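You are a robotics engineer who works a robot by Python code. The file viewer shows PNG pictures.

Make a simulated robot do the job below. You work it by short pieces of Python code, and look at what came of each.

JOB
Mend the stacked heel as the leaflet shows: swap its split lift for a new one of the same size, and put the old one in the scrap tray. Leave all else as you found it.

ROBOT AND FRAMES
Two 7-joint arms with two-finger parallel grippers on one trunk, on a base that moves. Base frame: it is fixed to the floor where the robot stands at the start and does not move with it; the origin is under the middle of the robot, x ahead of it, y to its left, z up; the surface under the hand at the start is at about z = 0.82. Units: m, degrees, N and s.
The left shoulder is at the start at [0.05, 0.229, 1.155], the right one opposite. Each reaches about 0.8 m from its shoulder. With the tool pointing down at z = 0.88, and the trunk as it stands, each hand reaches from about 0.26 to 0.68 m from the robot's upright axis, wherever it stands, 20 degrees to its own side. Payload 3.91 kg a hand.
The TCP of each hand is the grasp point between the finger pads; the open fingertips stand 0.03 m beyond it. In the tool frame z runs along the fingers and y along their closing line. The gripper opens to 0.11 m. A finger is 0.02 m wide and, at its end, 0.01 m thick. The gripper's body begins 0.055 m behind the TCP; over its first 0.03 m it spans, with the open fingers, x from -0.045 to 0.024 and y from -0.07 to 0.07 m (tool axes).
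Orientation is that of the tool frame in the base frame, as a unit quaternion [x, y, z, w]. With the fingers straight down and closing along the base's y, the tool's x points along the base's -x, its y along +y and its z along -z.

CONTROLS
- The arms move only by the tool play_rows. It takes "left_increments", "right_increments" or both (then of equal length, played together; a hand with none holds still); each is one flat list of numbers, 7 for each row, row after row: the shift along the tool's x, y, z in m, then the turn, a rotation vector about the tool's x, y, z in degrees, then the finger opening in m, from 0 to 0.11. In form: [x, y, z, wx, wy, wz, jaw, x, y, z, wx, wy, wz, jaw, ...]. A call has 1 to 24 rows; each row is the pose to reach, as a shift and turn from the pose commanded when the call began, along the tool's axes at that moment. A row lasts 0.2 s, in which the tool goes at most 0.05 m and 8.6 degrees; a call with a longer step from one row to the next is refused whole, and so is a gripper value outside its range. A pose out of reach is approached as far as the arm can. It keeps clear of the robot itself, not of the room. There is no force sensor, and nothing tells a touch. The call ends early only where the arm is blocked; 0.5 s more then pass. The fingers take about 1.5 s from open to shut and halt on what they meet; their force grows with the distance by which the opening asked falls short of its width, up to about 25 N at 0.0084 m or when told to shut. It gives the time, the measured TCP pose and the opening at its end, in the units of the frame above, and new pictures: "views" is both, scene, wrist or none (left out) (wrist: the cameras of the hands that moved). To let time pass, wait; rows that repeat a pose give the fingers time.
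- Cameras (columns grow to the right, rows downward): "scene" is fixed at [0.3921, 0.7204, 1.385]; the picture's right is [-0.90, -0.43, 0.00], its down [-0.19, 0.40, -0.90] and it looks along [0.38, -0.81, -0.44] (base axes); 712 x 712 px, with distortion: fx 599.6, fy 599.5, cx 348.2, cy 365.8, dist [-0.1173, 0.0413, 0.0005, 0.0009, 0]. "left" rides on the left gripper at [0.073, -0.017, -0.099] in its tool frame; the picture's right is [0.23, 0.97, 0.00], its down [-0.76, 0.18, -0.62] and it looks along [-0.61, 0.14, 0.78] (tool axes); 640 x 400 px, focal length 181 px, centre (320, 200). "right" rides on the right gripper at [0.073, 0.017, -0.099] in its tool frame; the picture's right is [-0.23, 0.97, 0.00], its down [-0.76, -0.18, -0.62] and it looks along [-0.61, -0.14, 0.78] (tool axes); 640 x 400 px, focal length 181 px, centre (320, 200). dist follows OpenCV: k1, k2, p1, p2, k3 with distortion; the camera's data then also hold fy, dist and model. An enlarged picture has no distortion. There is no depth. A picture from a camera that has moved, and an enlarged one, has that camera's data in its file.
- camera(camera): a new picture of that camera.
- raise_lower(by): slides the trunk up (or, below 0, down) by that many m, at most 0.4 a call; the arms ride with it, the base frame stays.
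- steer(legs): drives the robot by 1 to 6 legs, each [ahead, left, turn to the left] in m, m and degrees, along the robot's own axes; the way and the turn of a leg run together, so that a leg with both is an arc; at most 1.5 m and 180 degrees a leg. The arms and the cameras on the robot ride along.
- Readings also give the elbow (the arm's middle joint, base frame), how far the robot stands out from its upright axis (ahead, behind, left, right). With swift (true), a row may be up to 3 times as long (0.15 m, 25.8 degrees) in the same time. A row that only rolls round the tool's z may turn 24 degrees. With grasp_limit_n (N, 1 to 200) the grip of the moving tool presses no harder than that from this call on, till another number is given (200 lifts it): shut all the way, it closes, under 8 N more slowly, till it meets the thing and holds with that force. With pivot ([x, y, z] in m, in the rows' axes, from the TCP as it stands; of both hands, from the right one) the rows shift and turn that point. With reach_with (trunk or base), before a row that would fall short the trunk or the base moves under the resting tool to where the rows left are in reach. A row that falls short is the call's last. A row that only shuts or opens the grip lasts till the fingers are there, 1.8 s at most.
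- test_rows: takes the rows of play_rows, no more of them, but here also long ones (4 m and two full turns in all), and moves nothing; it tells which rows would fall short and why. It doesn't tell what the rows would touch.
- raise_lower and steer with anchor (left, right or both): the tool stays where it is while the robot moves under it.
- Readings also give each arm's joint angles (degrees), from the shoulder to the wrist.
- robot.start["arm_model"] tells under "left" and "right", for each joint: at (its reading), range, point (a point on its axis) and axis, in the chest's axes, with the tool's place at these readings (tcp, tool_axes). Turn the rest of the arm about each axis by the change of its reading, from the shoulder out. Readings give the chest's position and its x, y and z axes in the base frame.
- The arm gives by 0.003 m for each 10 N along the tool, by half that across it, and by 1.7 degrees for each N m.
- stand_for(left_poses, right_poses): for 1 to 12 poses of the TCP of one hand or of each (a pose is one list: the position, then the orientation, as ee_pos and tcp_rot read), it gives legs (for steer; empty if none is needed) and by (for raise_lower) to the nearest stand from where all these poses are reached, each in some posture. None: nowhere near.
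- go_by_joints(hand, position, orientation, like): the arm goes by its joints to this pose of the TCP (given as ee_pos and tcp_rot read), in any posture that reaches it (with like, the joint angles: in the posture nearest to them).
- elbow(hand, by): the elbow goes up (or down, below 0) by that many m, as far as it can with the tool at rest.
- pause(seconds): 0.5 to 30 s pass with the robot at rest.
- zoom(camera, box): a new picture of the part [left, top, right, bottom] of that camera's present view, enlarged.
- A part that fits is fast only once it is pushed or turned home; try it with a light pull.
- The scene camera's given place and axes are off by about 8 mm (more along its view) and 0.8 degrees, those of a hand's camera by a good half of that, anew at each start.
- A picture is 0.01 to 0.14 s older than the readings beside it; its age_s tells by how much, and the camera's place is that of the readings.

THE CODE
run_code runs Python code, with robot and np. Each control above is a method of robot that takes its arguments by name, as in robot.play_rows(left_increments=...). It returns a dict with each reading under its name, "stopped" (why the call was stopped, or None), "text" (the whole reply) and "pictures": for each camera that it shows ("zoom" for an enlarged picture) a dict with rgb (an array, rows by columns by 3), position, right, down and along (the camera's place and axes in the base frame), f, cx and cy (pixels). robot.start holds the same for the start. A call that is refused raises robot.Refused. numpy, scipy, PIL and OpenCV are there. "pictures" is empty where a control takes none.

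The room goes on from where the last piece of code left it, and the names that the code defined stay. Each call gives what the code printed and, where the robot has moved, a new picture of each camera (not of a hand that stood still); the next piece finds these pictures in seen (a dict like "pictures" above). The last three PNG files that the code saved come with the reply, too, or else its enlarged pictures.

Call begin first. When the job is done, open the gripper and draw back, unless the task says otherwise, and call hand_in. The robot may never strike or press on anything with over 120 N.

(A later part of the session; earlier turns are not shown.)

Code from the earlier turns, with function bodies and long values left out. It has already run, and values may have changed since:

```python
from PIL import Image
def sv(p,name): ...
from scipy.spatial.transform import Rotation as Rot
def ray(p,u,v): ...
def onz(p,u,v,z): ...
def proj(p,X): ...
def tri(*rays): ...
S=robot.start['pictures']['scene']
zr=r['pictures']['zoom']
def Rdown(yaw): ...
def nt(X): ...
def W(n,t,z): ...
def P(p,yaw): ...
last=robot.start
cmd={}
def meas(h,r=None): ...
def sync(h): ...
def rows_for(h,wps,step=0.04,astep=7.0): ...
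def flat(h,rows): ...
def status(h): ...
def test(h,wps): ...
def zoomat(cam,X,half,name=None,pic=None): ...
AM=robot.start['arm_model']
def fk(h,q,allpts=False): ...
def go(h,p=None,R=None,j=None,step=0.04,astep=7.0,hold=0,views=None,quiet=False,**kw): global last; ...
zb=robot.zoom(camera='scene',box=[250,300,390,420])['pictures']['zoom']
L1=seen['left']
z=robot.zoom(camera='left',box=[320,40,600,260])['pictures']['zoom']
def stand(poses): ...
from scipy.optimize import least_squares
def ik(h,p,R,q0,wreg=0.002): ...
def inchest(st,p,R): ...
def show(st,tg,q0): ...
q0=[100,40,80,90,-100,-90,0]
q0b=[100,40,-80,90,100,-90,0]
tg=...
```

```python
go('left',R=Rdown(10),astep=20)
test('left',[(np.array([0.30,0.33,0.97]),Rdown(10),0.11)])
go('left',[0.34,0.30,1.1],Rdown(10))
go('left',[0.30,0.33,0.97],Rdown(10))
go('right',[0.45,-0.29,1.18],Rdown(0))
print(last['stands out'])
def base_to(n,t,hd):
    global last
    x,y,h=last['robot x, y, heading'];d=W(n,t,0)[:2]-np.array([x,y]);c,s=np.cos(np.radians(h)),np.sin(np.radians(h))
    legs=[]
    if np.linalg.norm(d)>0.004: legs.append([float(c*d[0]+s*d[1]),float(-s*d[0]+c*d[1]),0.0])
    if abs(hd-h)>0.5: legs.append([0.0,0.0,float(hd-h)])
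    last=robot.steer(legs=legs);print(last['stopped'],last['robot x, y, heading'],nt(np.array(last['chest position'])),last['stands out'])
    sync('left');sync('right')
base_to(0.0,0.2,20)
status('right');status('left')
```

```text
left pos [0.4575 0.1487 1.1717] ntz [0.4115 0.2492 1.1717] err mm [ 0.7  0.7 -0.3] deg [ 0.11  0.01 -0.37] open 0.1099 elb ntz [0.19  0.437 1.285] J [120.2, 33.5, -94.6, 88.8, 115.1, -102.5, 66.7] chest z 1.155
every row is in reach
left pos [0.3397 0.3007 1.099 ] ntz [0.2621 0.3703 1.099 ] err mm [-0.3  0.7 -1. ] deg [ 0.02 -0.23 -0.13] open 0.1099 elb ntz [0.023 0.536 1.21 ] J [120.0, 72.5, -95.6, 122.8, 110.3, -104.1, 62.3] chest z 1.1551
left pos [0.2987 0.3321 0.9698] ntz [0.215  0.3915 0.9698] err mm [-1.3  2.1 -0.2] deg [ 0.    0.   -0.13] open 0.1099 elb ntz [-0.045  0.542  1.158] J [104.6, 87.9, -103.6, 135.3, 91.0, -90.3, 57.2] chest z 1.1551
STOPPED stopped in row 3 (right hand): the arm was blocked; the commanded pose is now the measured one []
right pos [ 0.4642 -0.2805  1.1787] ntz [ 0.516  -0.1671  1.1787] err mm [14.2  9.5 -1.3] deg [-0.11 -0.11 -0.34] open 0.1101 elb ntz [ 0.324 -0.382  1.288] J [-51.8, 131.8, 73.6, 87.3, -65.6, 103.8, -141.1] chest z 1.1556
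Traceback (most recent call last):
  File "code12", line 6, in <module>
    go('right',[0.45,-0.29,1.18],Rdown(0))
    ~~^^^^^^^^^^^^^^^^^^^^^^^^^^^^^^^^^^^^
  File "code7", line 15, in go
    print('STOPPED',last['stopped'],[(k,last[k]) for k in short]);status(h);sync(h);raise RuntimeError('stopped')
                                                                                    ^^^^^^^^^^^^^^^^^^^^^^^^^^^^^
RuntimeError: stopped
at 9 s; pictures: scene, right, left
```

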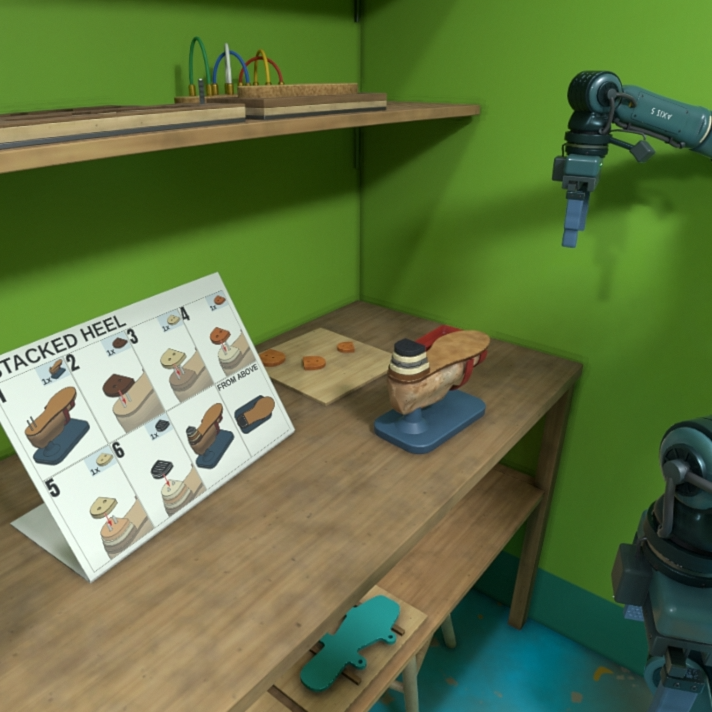

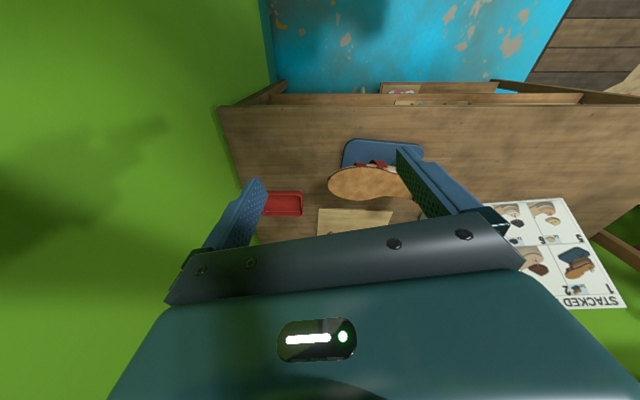

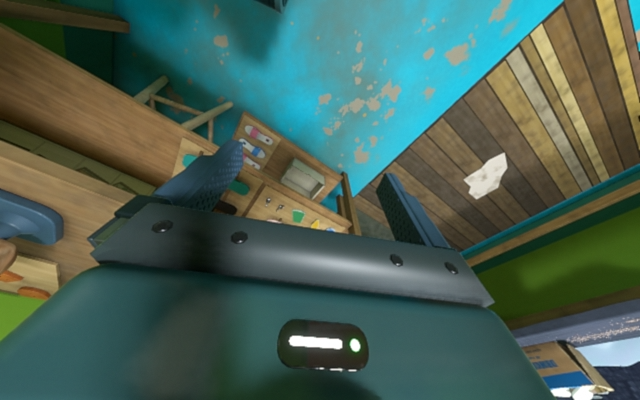

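```python
print(last['text'])
def base_to(n,t,hd):
    global last
    x,y,h=last['robot x, y, heading'];d=W(n,t,0)[:2]-np.array([x,y]);c,s=np.cos(np.radians(h)),np.sin(np.radians(h))
    legs=[]
    if np.linalg.norm(d)>0.004: legs.append([float(c*d[0]+s*d[1]),float(-s*d[0]+c*d[1]),0.0])
    if abs(hd-h)>0.5: legs.append([0.0,0.0,float(hd-h)])
    last=robot.steer(legs=legs);print(last['stopped'],last['robot x, y, heading'],nt(np.array(last['chest position'])),last['stands out'])
    sync('left');sync('right')
base_to(-0.03,0.25,0)
status('right');status('left')
```

```text
time_s: 8.6
left_ee_pos: [0.3, 0.3318, 0.9707]
left_tcp_rot: [-0.086, 0.996, 0.0, 0.0]
left_opening: 0.1099
left_joint angles: [104.5, 87.8, -103.6, 135.3, 90.9, -90.2, 57.3]
left_elbow: [0.0802, 0.5385, 1.1569]
right_ee_pos: [0.4642, -0.2805, 1.1787]
right_tcp_rot: [0.003, 1.0, -0.001, 0.001]
right_opening: 0.1101
right_joint angles: [-51.8, 131.8, 73.6, 87.3, -65.6, 103.8, -141.1]
right_elbow: [0.228, -0.4456, 1.2882]
right joints allow a turn about the tool's z of: [320.0, -30.0]
trunk travel left (down, up): [-0.376, 0.127]
robot x, y, heading: [-0.0027, 0.0013, -0.0]
stands out: [0.513, 0.295, 0.602, 0.515]
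chest position: [0.001, 0.0011, 1.1556]
chest axes: [[1.0, 0.0001, -0.0003], [-0.0001, 1.0, -0.0014], [0.0003, 0.0014, 1.0]]
stopped in row 3 (right hand): the arm was blocked; the commanded pose is now the measured one
None [0.0302, 0.2474, -0.0] [-0.0274  0.2499  1.1567] [0.513, 0.295, 0.601, 0.516]
right pos [ 0.4961 -0.0323  1.1792] ntz [0.4904 0.0818 1.1792] err mm [0. 0. 0.] deg [0. 0. 0.] open 0.1101 elb ntz [ 0.296 -0.134  1.288] J [-51.8, 131.8, 73.7, 87.3, -65.7, 103.8, -141.0] chest z 1.1567
left pos [0.3308 0.5802 0.9707] ntz [0.1896 0.6404 0.9707] err mm [0. 0. 0.] deg [0. 0. 0.] open 0.1099 elb ntz [-0.069  0.79   1.158] J [104.5, 87.8, -103.6, 135.3, 90.9, -90.2, 57.3] chest z 1.1567
at 11 s; pictures: scene, right, left
```

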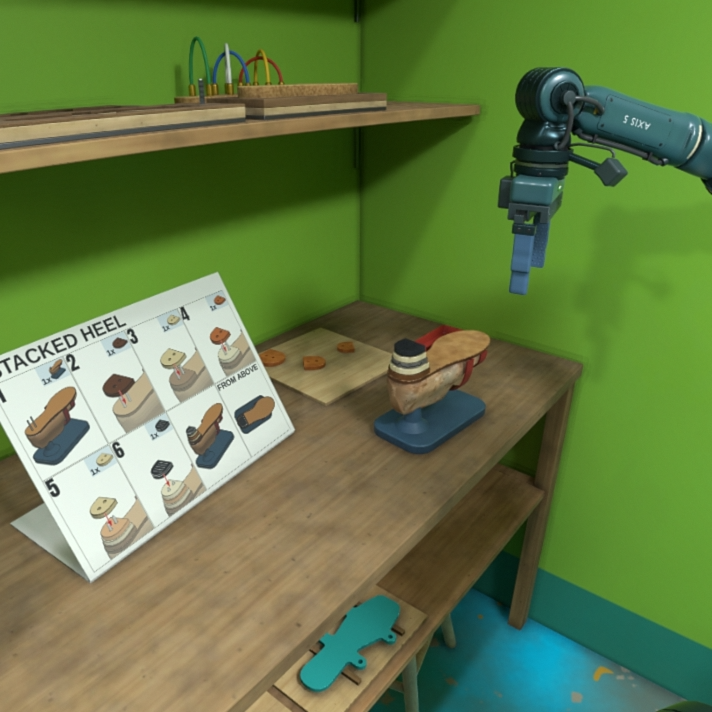

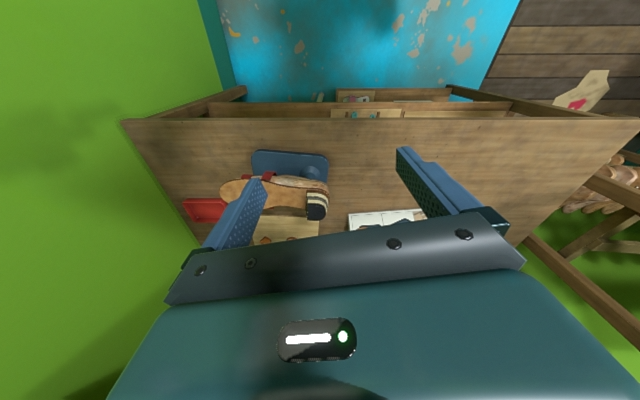

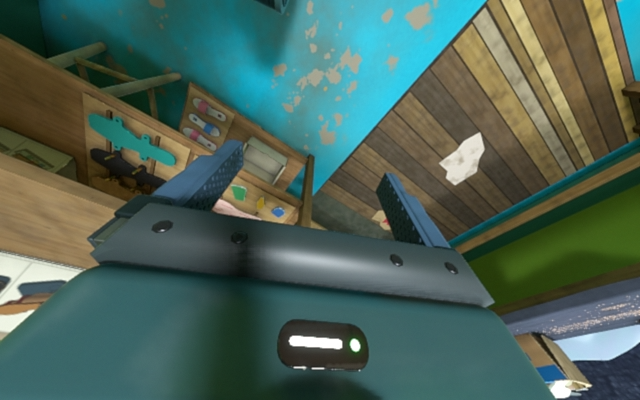

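```python
def chest():
    return np.array(last['chest position']),Rot.from_matrix(np.array(last['chest axes']).T)
def ikw(h,p,R,q0):
    c,Rc=chest();q,e,m=ik(h,Rc.inv().apply(p-c),(Rc.inv()*R).as_matrix(),np.array(q0,float))
    return q,e,m,nt(Rc.apply(fk(h,q,True)[2][3])+c)
c,Rc=chest()
pt=c+np.array([0.40,-0.22,0]);pt[2]=1.15
q,e,m,el=ikw('right',pt,Rdown(-60),[110,44,-101,106,-100,100,-50]);print(q,e,m,el)
qa=np.array(last['right_joint angles'])
for s in np.linspace(0,1,9):
    p,R_,pts=fk('right',qa+(q-qa)*s,True);print(np.round(nt(p+c),2),np.round(nt(pts[3]+c),2))
try:
    last=robot.go_by_joints(hand='right',position=[float(x) for x in pt],orientation=[float(x) for x in Rdown(-60).as_quat()],like=[float(x) for x in q])
    print(last['text']);sync('right')
except robot.Refused as ex: print(ex)
```

```text
[ 128.177    50.2472 -103.373   106.9982  -62.2328   98.7646  -63.9542] 6.750745912536331e-06 16.235432928363153 [ 0.2911 -0.1425  1.2851]
[0.49 0.08 1.18] [ 0.3  -0.13  1.29]
[ 0.48 -0.03  1.21] [ 0.23 -0.19  1.3 ]
[ 0.45 -0.11  1.2 ] [ 0.17 -0.23  1.28]
[ 0.43 -0.13  1.15] [ 0.14 -0.26  1.22]
[ 0.43 -0.1   1.11] [ 0.16 -0.26  1.17]
[ 0.44 -0.03  1.1 ] [ 0.2  -0.24  1.14]
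[0.44 0.05 1.11] [ 0.26 -0.21  1.15]
[0.43 0.11 1.13] [ 0.29 -0.18  1.21]
[0.41 0.13 1.15] [ 0.29 -0.14  1.28]
time_s: 17.4
left_ee_pos: [0.3299, 0.5799, 0.9715]
left_tcp_rot: [-0.086, 0.996, 0.001, 0.0]
left_opening: 0.1099
left_joint angles: [98.6, 87.8, -98.0, 135.3, 90.6, -90.2, 57.3]
left_elbow: [0.1133, 0.7851, 1.1576]
right_ee_pos: [0.4314, 0.0285, 1.1514]
right_tcp_rot: [0.501, 0.866, -0.001, 0.0]
right_opening: 0.1101
right_joint angles: [124.1, 50.6, -98.2, 106.9, -64.0, 101.3, -62.6]
right_elbow: [0.2575, -0.2052, 1.2764]
trunk travel left (down, up): [-0.376, 0.127]
robot x, y, heading: [0.0301, 0.247, -0.0]
stands out: [0.466, 0.295, 0.601, 0.521]
chest position: [0.0294, 0.2489, 1.1568]
chest axes: [[1.0, 0.0002, 0.0], [-0.0002, 1.0, 0.0002], [0.0, -0.0002, 1.0]]
at 17 s; pictures: scene, right
```

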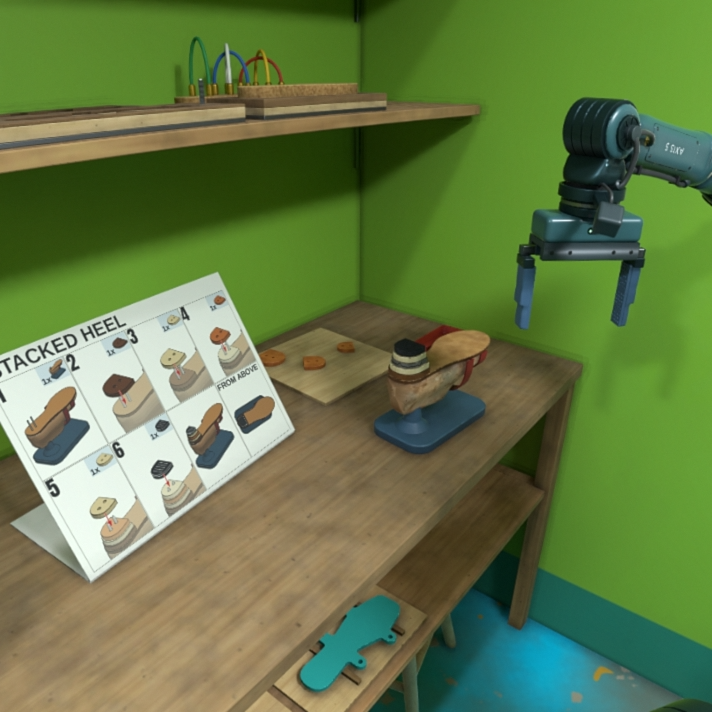

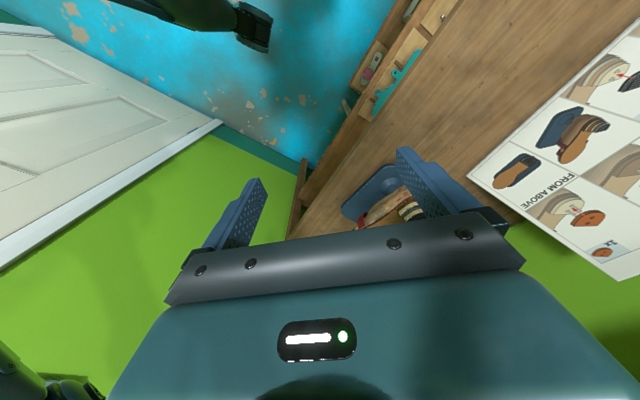

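```python
for zz in (1.29,1.31,1.32,1.33): print(zz,nt(onz(S,480,114,zz)),nt(onz(S,0,173,zz)),nt(onz(S,240,139,zz)))
for zz in (1.03,1.06,1.09): print(zz,nt(onz(S,218,272,zz)))
print('leaf',tri(ray(S,218,272),ray(seen['right'],617,280)),tri(ray(S,295,431),ray(seen['right'],468,175)))
base_to(0.05,0.15,35)
status('right');status('left')
```

```text
1.29 [ 1.1018 -0.9543  1.29  ] [1.0001 0.4882 1.29  ] [1.036  0.0636 1.29  ]
1.31 [ 0.9156 -0.5869  1.31  ] [0.8353 0.5519 1.31  ] [0.8636 0.2167 1.31  ]
1.32 [ 0.8225 -0.4032  1.32  ] [0.7529 0.5838 1.32  ] [0.7774 0.2933 1.32  ]
1.33 [ 0.7294 -0.2195  1.33  ] [0.6705 0.6156 1.33  ] [0.6913 0.3698 1.33  ]
1.03 [1.1363 0.056  1.03  ]
1.06 [1.0587 0.1181 1.06  ]
1.09 [0.981  0.1802 1.09  ]
leaf (array([ 0.993 , -0.0446,  1.0894]), [np.float64(0.0020559365682719147), np.float64(0.0020559365682714602)]) (array([ 0.8452, -0.0215,  0.8384]), [np.float64(0.0016317671685260819), np.float64(0.0016317671685260242)])
None [0.0829, 0.1393, 35.3] [0.0496 0.1535 1.1568] [0.466, 0.295, 0.601, 0.521]
right pos [0.538  0.1898 1.1509] ntz [0.4804 0.3076 1.1509] err mm [0. 0. 0.] deg [0. 0. 0.] open 0.1101 elb ntz [0.54  0.023 1.274] J [124.0, 50.6, -98.2, 106.9, -64.0, 101.3, -62.6] chest z 1.1568
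left pos [0.1372 0.5802 0.9696] ntz [0.0011 0.5962 0.9696] err mm [0. 0. 0.] deg [0. 0. 0.] open 0.1099 elb ntz [-0.3    0.573  1.158] J [98.7, 87.9, -98.0, 135.3, 90.6, -90.2, 57.3] chest z 1.1568
at 21 s; pictures: scene, right, left
```

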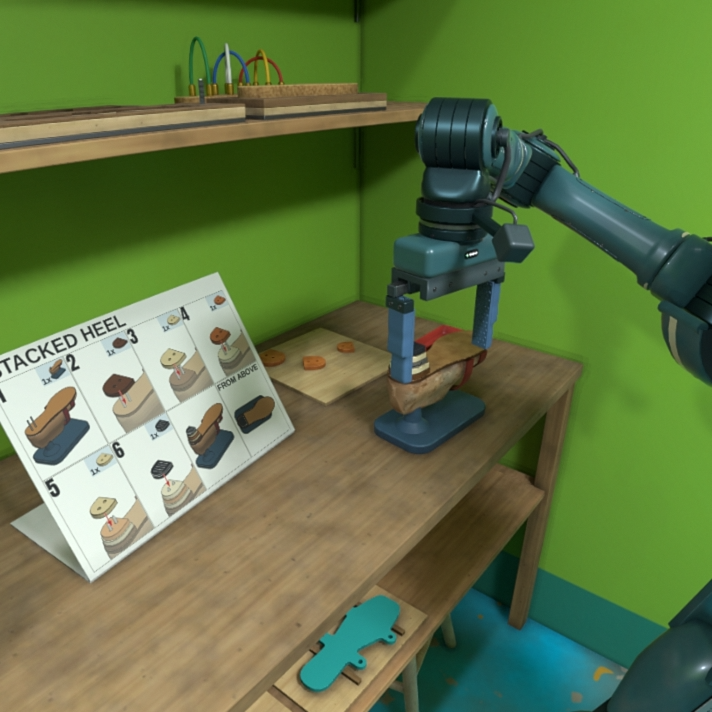

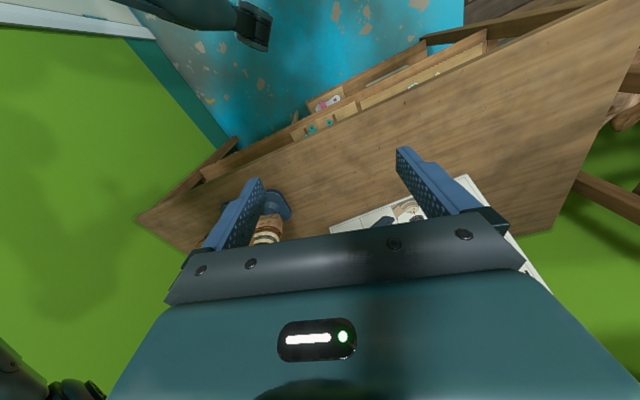

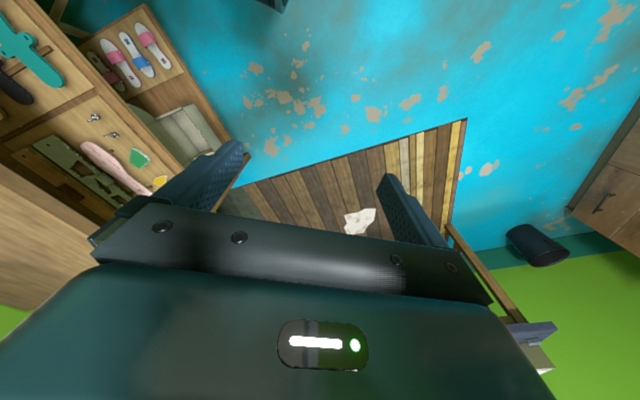

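```python
go('right',W(0.48,0.2,1.09),Rdown(-103))
print(last['right_elbow'])
```

```text
right pos [0.5124 0.0841 1.0891] ntz [0.4797 0.1989 1.0891] err mm [-0.6 -1.  -0.9] deg [ 0.41  0.03 -0.24] open 0.1101 elb ntz [ 0.531 -0.093  1.22 ] J [128.5, 74.1, -105.6, 128.5, -68.4, 100.1, 13.4] chest z 1.1572
[0.4955, -0.2113, 1.2196]
at 24 s; pictures: scene, right
```

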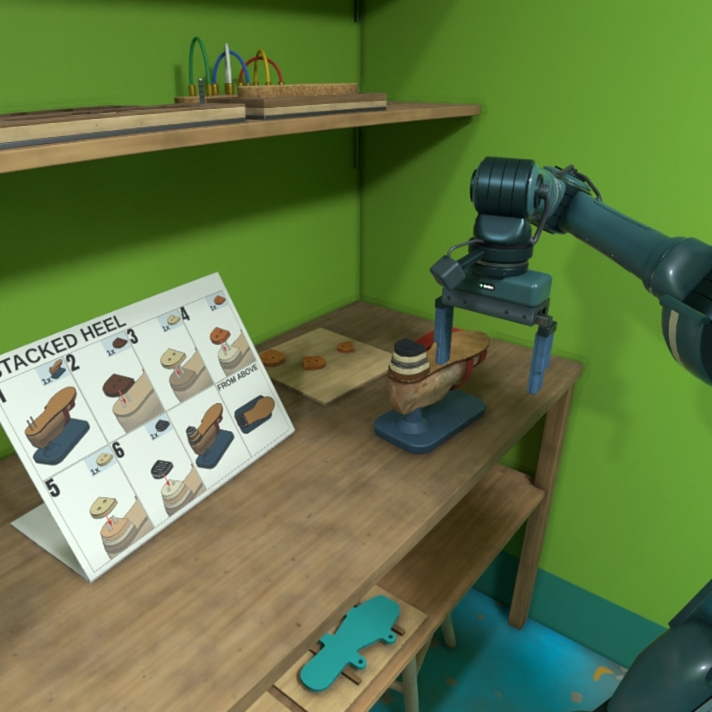

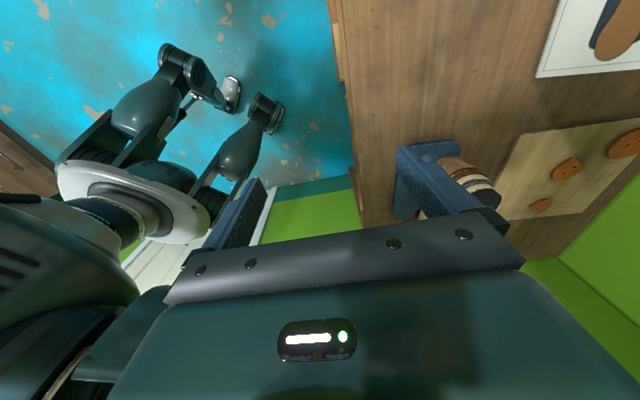

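```python
Rp=seen['right']
print('knee',nt(onz(Rp,275,110,0.5)),'hip',nt(onz(Rp,225,185,0.8)))
base_to(0.19,0.07,35)
status('right')
```

```text
knee [0.3101 0.1666 0.5   ] hip [0.2002 0.0758 0.8   ]
None [0.2008, 0.0224, 35.2] [0.1907 0.0684 1.1585] [0.411, 0.295, 0.601, 0.585]
right pos [ 0.6291 -0.0297  1.0904] ntz [0.6193 0.1147 1.0904] err mm [0. 0. 0.] deg [0. 0. 0.] open 0.1101 elb ntz [ 0.673 -0.175  1.216] J [128.5, 73.9, -105.5, 128.3, -68.3, 100.1, 13.3] chest z 1.1585
at 26 s; pictures: scene, right, left
```

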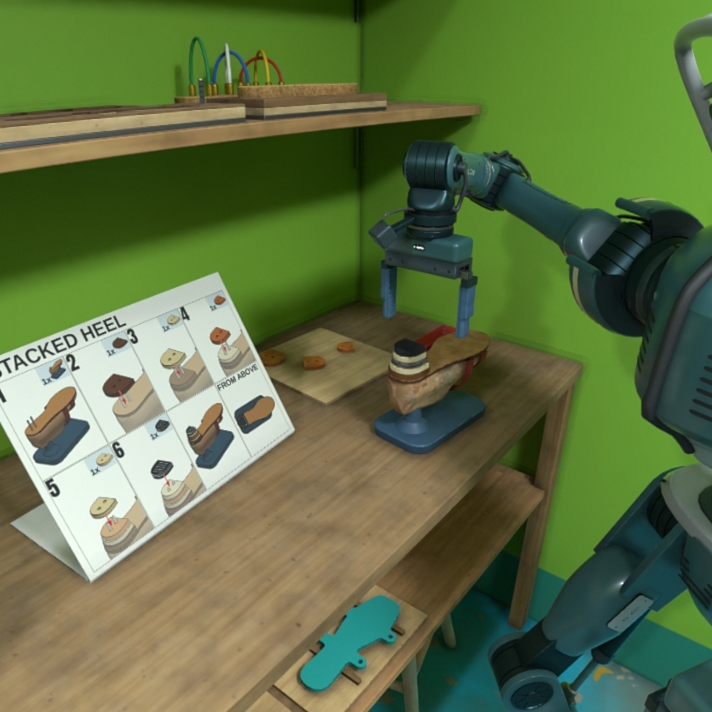

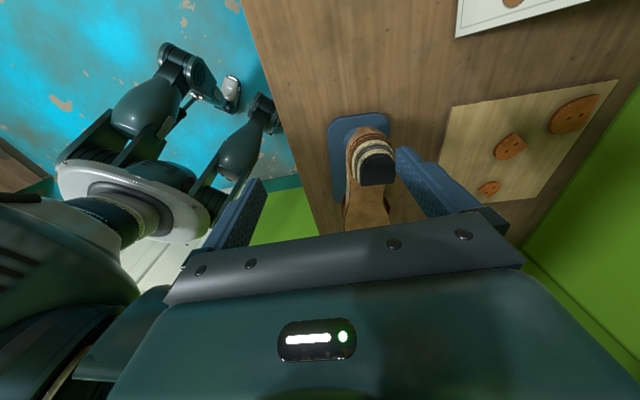

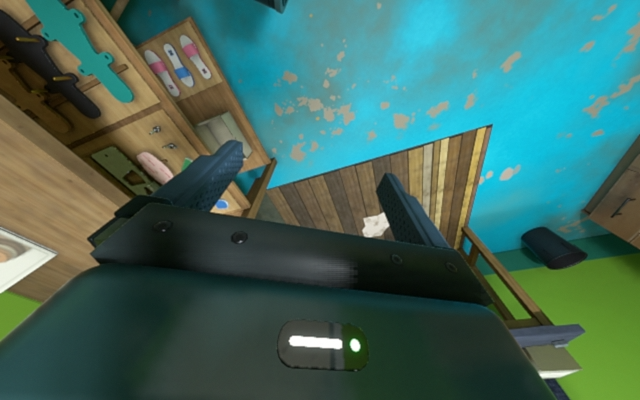

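```python
go('right',W(0.675,0.075,1.065),Rdown(-103))
def snap(cam='right',box=None,name=None):
    if box is None: r=robot.camera(camera=cam);p=r['pictures'][cam]
    else: r=robot.zoom(camera=cam,box=box);p=r['pictures']['zoom']
    p=dict(p);p['tp'],p['tR']=meas('right');p['cp'],p['cR']=cmd['right'][0].copy(),cmd['right'][1];p['open']=last['right_opening']
    if name: sv(p,name)
    return p
h1=snap(box=[230,110,430,235],name='a.png')
s1=snap('scene',[340,270,480,410],'b.png')
print(robot.camera(camera='right')['text'])
```

```text
right pos [ 0.6752 -0.0821  1.0649] ntz [0.6761 0.0743 1.0649] err mm [ 0.9 -1.  -0.1] deg [0.25 0.05 0.09] open 0.1101 elb ntz [ 0.655 -0.22   1.179] J [124.8, 84.7, -106.4, 124.4, -76.7, 103.0, -0.9] chest z 1.1585
taken
at 27 s; pictures: scene, right, a.png, b.png
```

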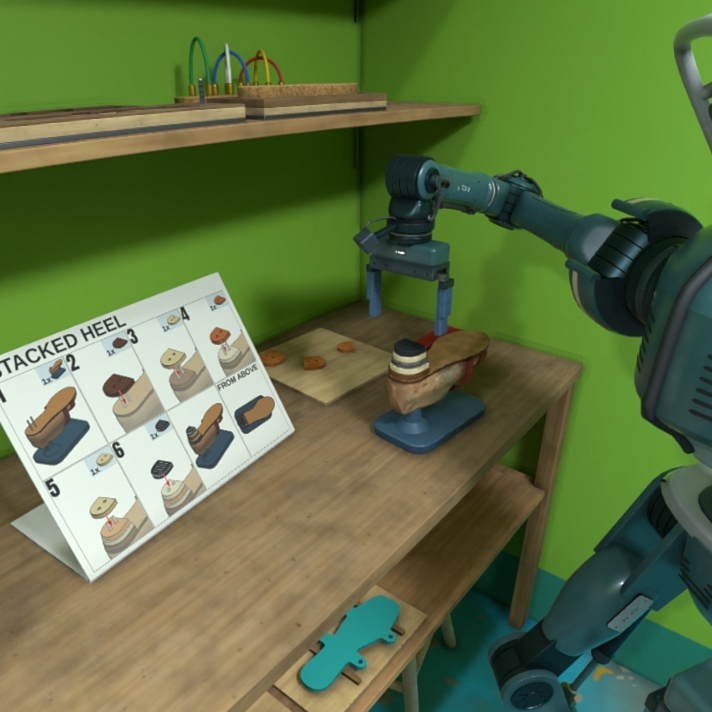

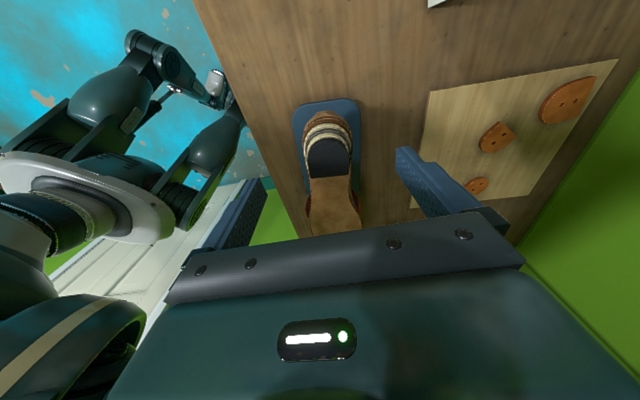

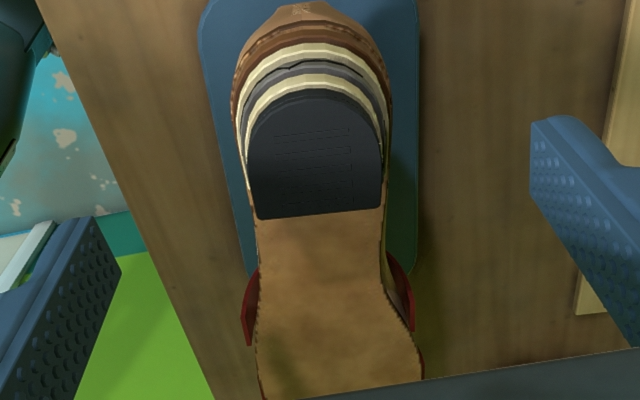

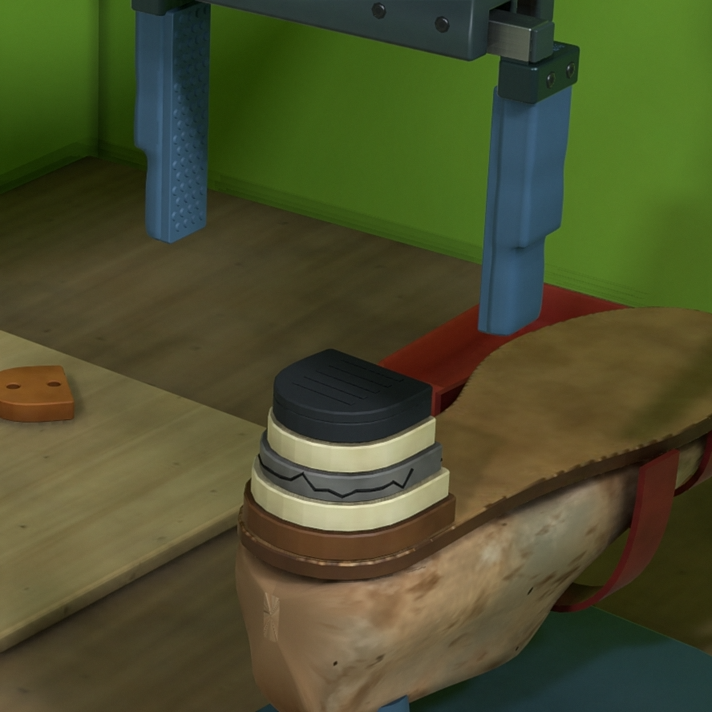

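```python
views=[]
def grab(tag):
    a=snap(box=[160,30,480,230]);a['tag']=tag;views.append(a);return a
hv=[]
for yaw in (-103,-148,-58,-13,32):
    go('right',W(0.675,0.075,1.06),Rdown(yaw),astep=20 if yaw!=-103 else 7,hold=2)
    grab('heel%d'%yaw);hv.append(snap(box=[270,120,390,195]))
ims=[v['rgb'] for v in hv]
Image.fromarray(np.vstack([np.hstack(ims[:2]),np.hstack(ims[2:4]),np.hstack([ims[4],views[-2]['rgb']])])).save('a.png')
```

```text
right pos [ 0.6767 -0.0812  1.06  ] ntz [0.6774 0.0755 1.06  ] err mm [ 2.4 -0.1  0. ] deg [ 0.    0.   -0.07] open 0.1101 elb ntz [ 0.652 -0.218  1.18 ] J [124.2, 84.5, -106.6, 124.5, -77.3, 102.5, -0.8] chest z 1.1585
right pos [ 0.6755 -0.0816  1.059 ] ntz [0.6763 0.0748 1.059 ] err mm [ 1.2 -0.5 -1. ] deg [ 0.08  0.14 -0.2 ] open 0.1101 elb ntz [ 0.652 -0.218  1.178] J [121.6, 84.7, -104.0, 124.7, -77.4, 102.6, 44.6] chest z 1.1585
right pos [ 0.6755 -0.0812  1.0594] ntz [0.6762 0.0752 1.0594] err mm [ 1.2 -0.1 -0.6] deg [-0.1   0.06  0.26] open 0.1101 elb ntz [ 0.655 -0.214  1.178] J [117.0, 84.8, -99.8, 125.0, -78.0, 102.6, -45.5] chest z 1.1611
right pos [ 0.6753 -0.0812  1.0593] ntz [0.676  0.0752 1.0593] err mm [ 1.  -0.1 -0.7] deg [0.   0.   0.03] open 0.1101 elb ntz [ 0.654 -0.217  1.18 ] J [113.8, 84.9, -96.4, 125.0, -78.2, 102.9, -90.4] chest z 1.1611
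right pos [ 0.6752 -0.0812  1.0593] ntz [0.6759 0.0751 1.0593] err mm [ 0.9 -0.1 -0.7] deg [ 0.    0.   -0.09] open 0.1101 elb ntz [ 0.656 -0.214  1.177] J [110.6, 85.0, -93.0, 125.0, -78.3, 103.1, -135.2] chest z 1.1611
at 32 s; pictures: scene, right, a.png
```

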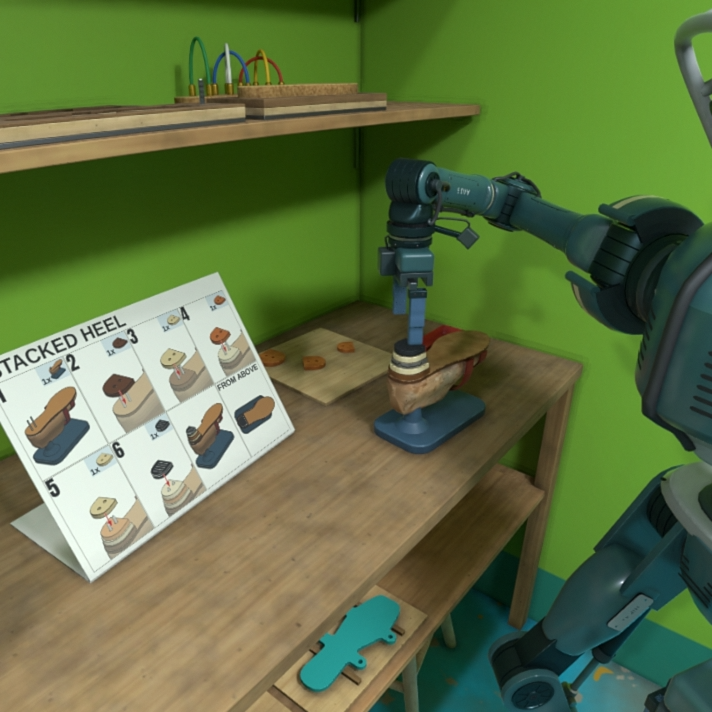

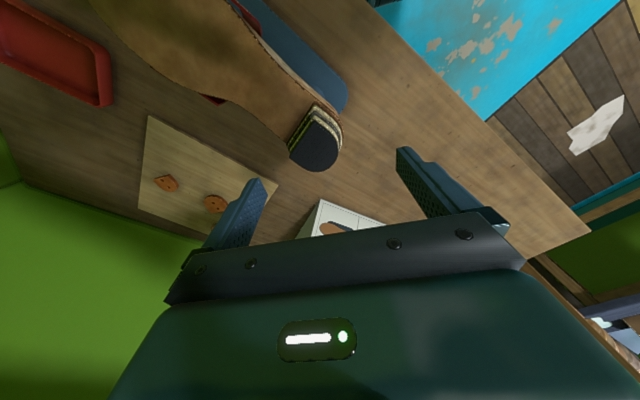

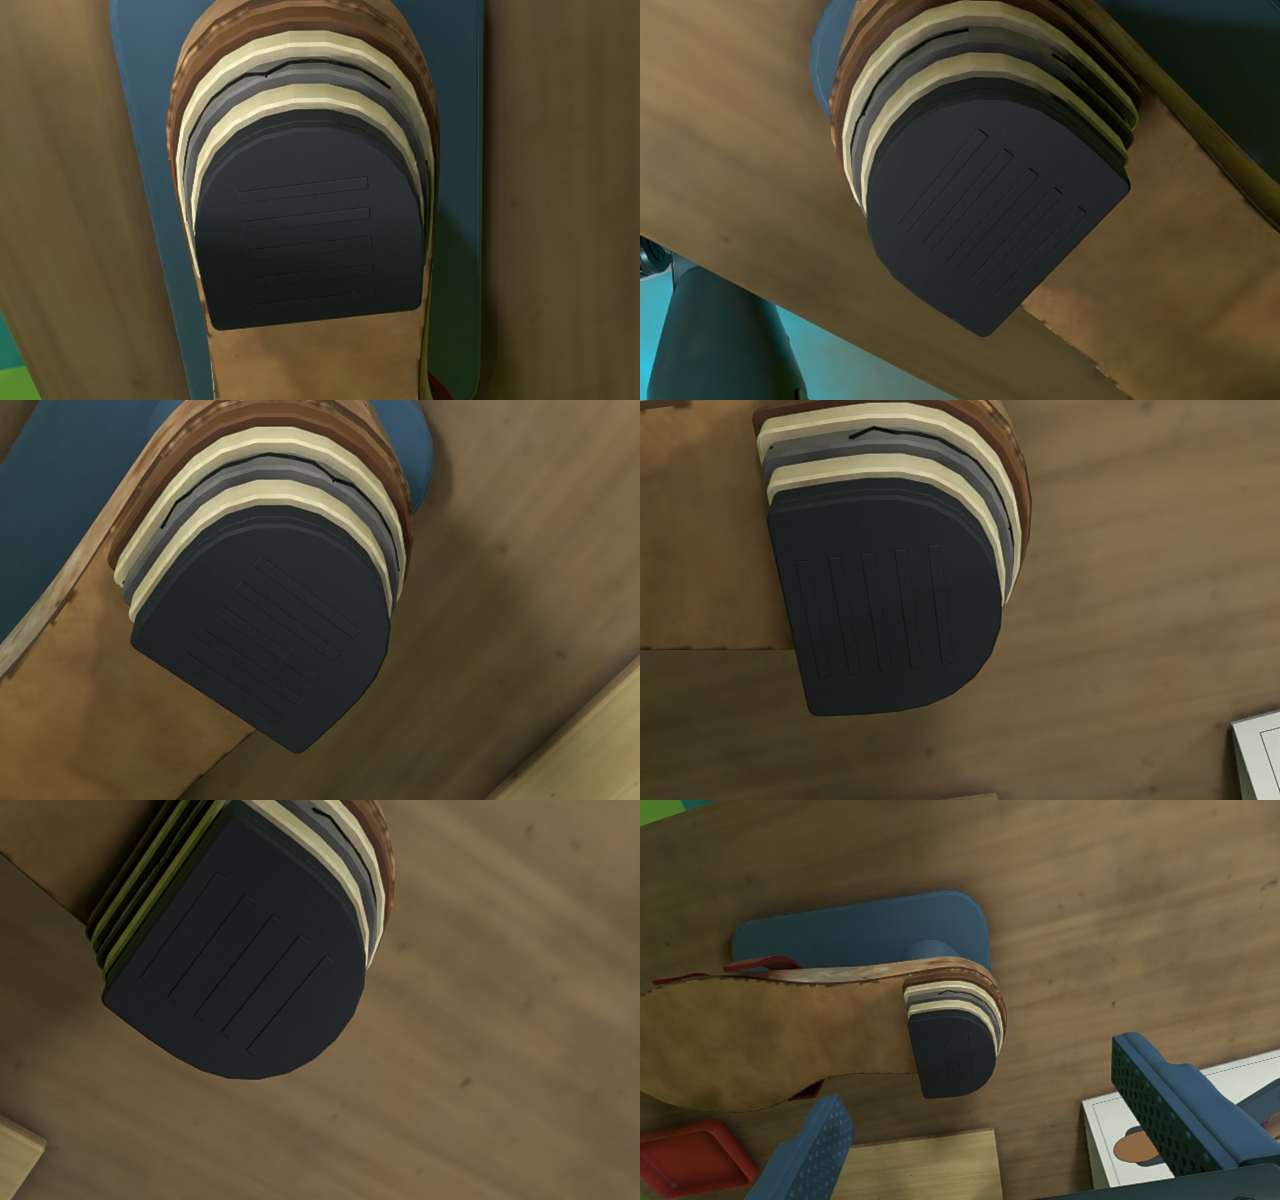

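```python
test('right',[(W(0.74,0.03,1.05),Rdown(31),0.11),(W(0.82,-0.01,1.0),Rdown(31),0.11),(W(0.95,-0.03,0.95),Rdown(31),0.11)])
go('right',W(0.74,0.03,1.05),Rdown(31))
go('right',W(0.82,-0.01,1.0),Rdown(31))
```

```text
right hand would fall short: row 3 (row 3: joint 7 at its end (1 is at the shoulder); short by 0.114 m and 0.0 degrees; another posture of the arm reaches the last pose; with reach_with the robot looks for a place from which the rows are in reach)
right pos [ 0.728  -0.1413  1.0479] ntz [0.741  0.0287 1.0479] err mm [ 0.7 -1.5 -2.1] deg [0.08 0.14 0.21] open 0.1101 elb ntz [ 0.639 -0.243  1.164] J [107.5, 91.2, -92.4, 114.7, -83.7, 103.8, -151.7] chest z 1.1611
right pos [ 0.7961 -0.197   0.9993] ntz [ 0.8201 -0.01    0.9993] err mm [ 0.  -0.  -0.7] deg [0.11 0.03 0.21] open 0.1101 elb ntz [ 0.633 -0.244  1.161] J [100.7, 91.9, -95.3, 98.7, -89.3, 95.4, -169.1] chest z 1.1611
at 35 s; pictures: scene, right
```

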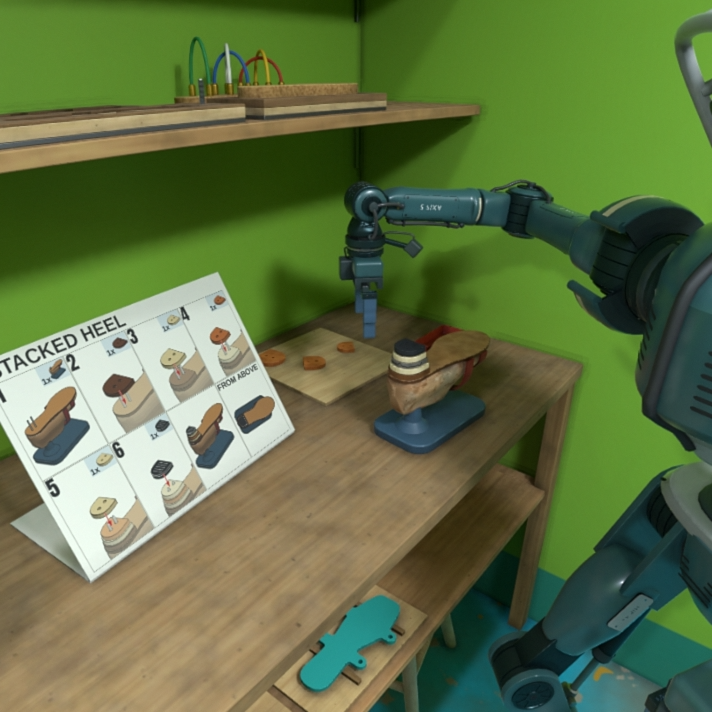

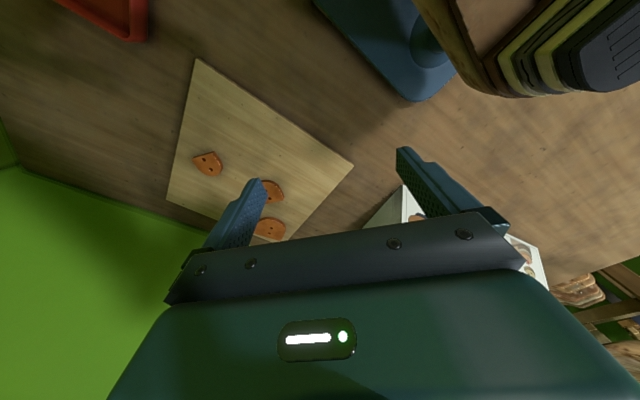

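```python
go('right',R=Rdown(-13),astep=20)
go('right',W(0.93,-0.03,0.95),hold=2)
sp=[]
def spshot():
    p=snap();sp.append([p,snap(box=[160,30,480,230])]+[zoomat('right',X,60,pic=p) for X in (W(0.967,-0.031,0.85),)])
    for k in ('tp','tR','cp','cR'): sp[-1][2][k]=p[k]
spshot()
for yaw,pos in ((-58,(0.95,-0.04,0.93)),(-103,(0.96,-0.04,0.92)),(-148,(0.96,-0.03,0.94)),(-193,(0.96,-0.03,0.92)),(-239,(0.965,-0.03,0.92))):
    go('right',R=Rdown(yaw),astep=20,quiet=True)
    go('right',W(*pos),hold=2);spshot()
ims=[v[2]['rgb'] for v in sp]
Image.fromarray(np.vstack([np.hstack(ims[:2]),np.hstack(ims[2:4]),np.hstack(ims[4:6])])).save('a.png')
ims=[v[1]['rgb'] for v in sp]
Image.fromarray(np.vstack([np.hstack(ims[:2]),np.hstack(ims[2:4]),np.hstack(ims[4:6])])).save('b.png')
```

```text
right pos [ 0.7963 -0.1973  0.999 ] ntz [ 0.8203 -0.0103  0.999 ] err mm [ 0.2 -0.3 -1. ] deg [ 0.1  -0.13 -0.33] open 0.1101 elb ntz [ 0.635 -0.244  1.159] J [97.9, 92.0, -92.6, 98.8, -89.4, 95.2, -124.6] chest z 1.1611
right pos [ 0.8995 -0.2405  0.9495] ntz [ 0.9307 -0.0287  0.9495] err mm [ 0.9  1.1 -0.5] deg [ 0.1  -0.13  0.03] open 0.1101 elb ntz [ 0.673 -0.185  1.164] J [91.7, 78.6, -97.5, 65.1, -87.1, 84.8, -145.3] chest z 1.1653
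right pos [ 0.9181 -0.2561  0.9285] ntz [ 0.9523 -0.0397  0.9285] err mm [ 2.3 -0.2 -1.5] deg [0.16 0.04 0.  ] open 0.1101 elb ntz [ 0.679 -0.167  1.157] J [87.0, 75.2, -96.0, 56.1, -85.6, 82.2, -106.1] chest z 1.1651
right pos [ 0.9259 -0.2575  0.9194] ntz [ 0.9602 -0.0393  0.9194] err mm [ 0.4  0.7 -0.6] deg [ 0.07 -0.09 -0.24] open 0.1101 elb ntz [ 0.689 -0.152  1.157] J [85.4, 72.6, -96.9, 51.1, -83.9, 80.3, -63.4] chest z 1.1685
right pos [ 0.9285 -0.2486  0.9379] ntz [ 0.9607 -0.03    0.9379] err mm [ 0.7 -0.2 -2.1] deg [ 0.03 -0.11 -0.2 ] open 0.1101 elb ntz [ 0.685 -0.154  1.16 ] J [87.1, 72.2, -94.9, 51.9, -85.9, 83.3, -17.2] chest z 1.1687
right pos [ 0.9283 -0.25    0.9195] ntz [ 0.9609 -0.0314  0.9195] err mm [ 0.5 -1.6 -0.5] deg [ 0.11 -0.01  0.14] open 0.1101 elb ntz [ 0.688 -0.15   1.153] J [83.4, 71.8, -93.7, 51.2, -85.3, 80.9, 27.3] chest z 1.1687
right pos [ 0.9313 -0.2496  0.9185] ntz [ 0.9637 -0.0303  0.9185] err mm [-1.4 -0.  -1.5] deg [ 0.04 -0.16  0.08] open 0.1101 elb ntz [ 0.693 -0.146  1.152] J [82.6, 70.6, -92.4, 48.8, -85.6, 81.2, 72.2] chest z 1.1687
at 47 s; pictures: scene, right, a.png, b.png
```

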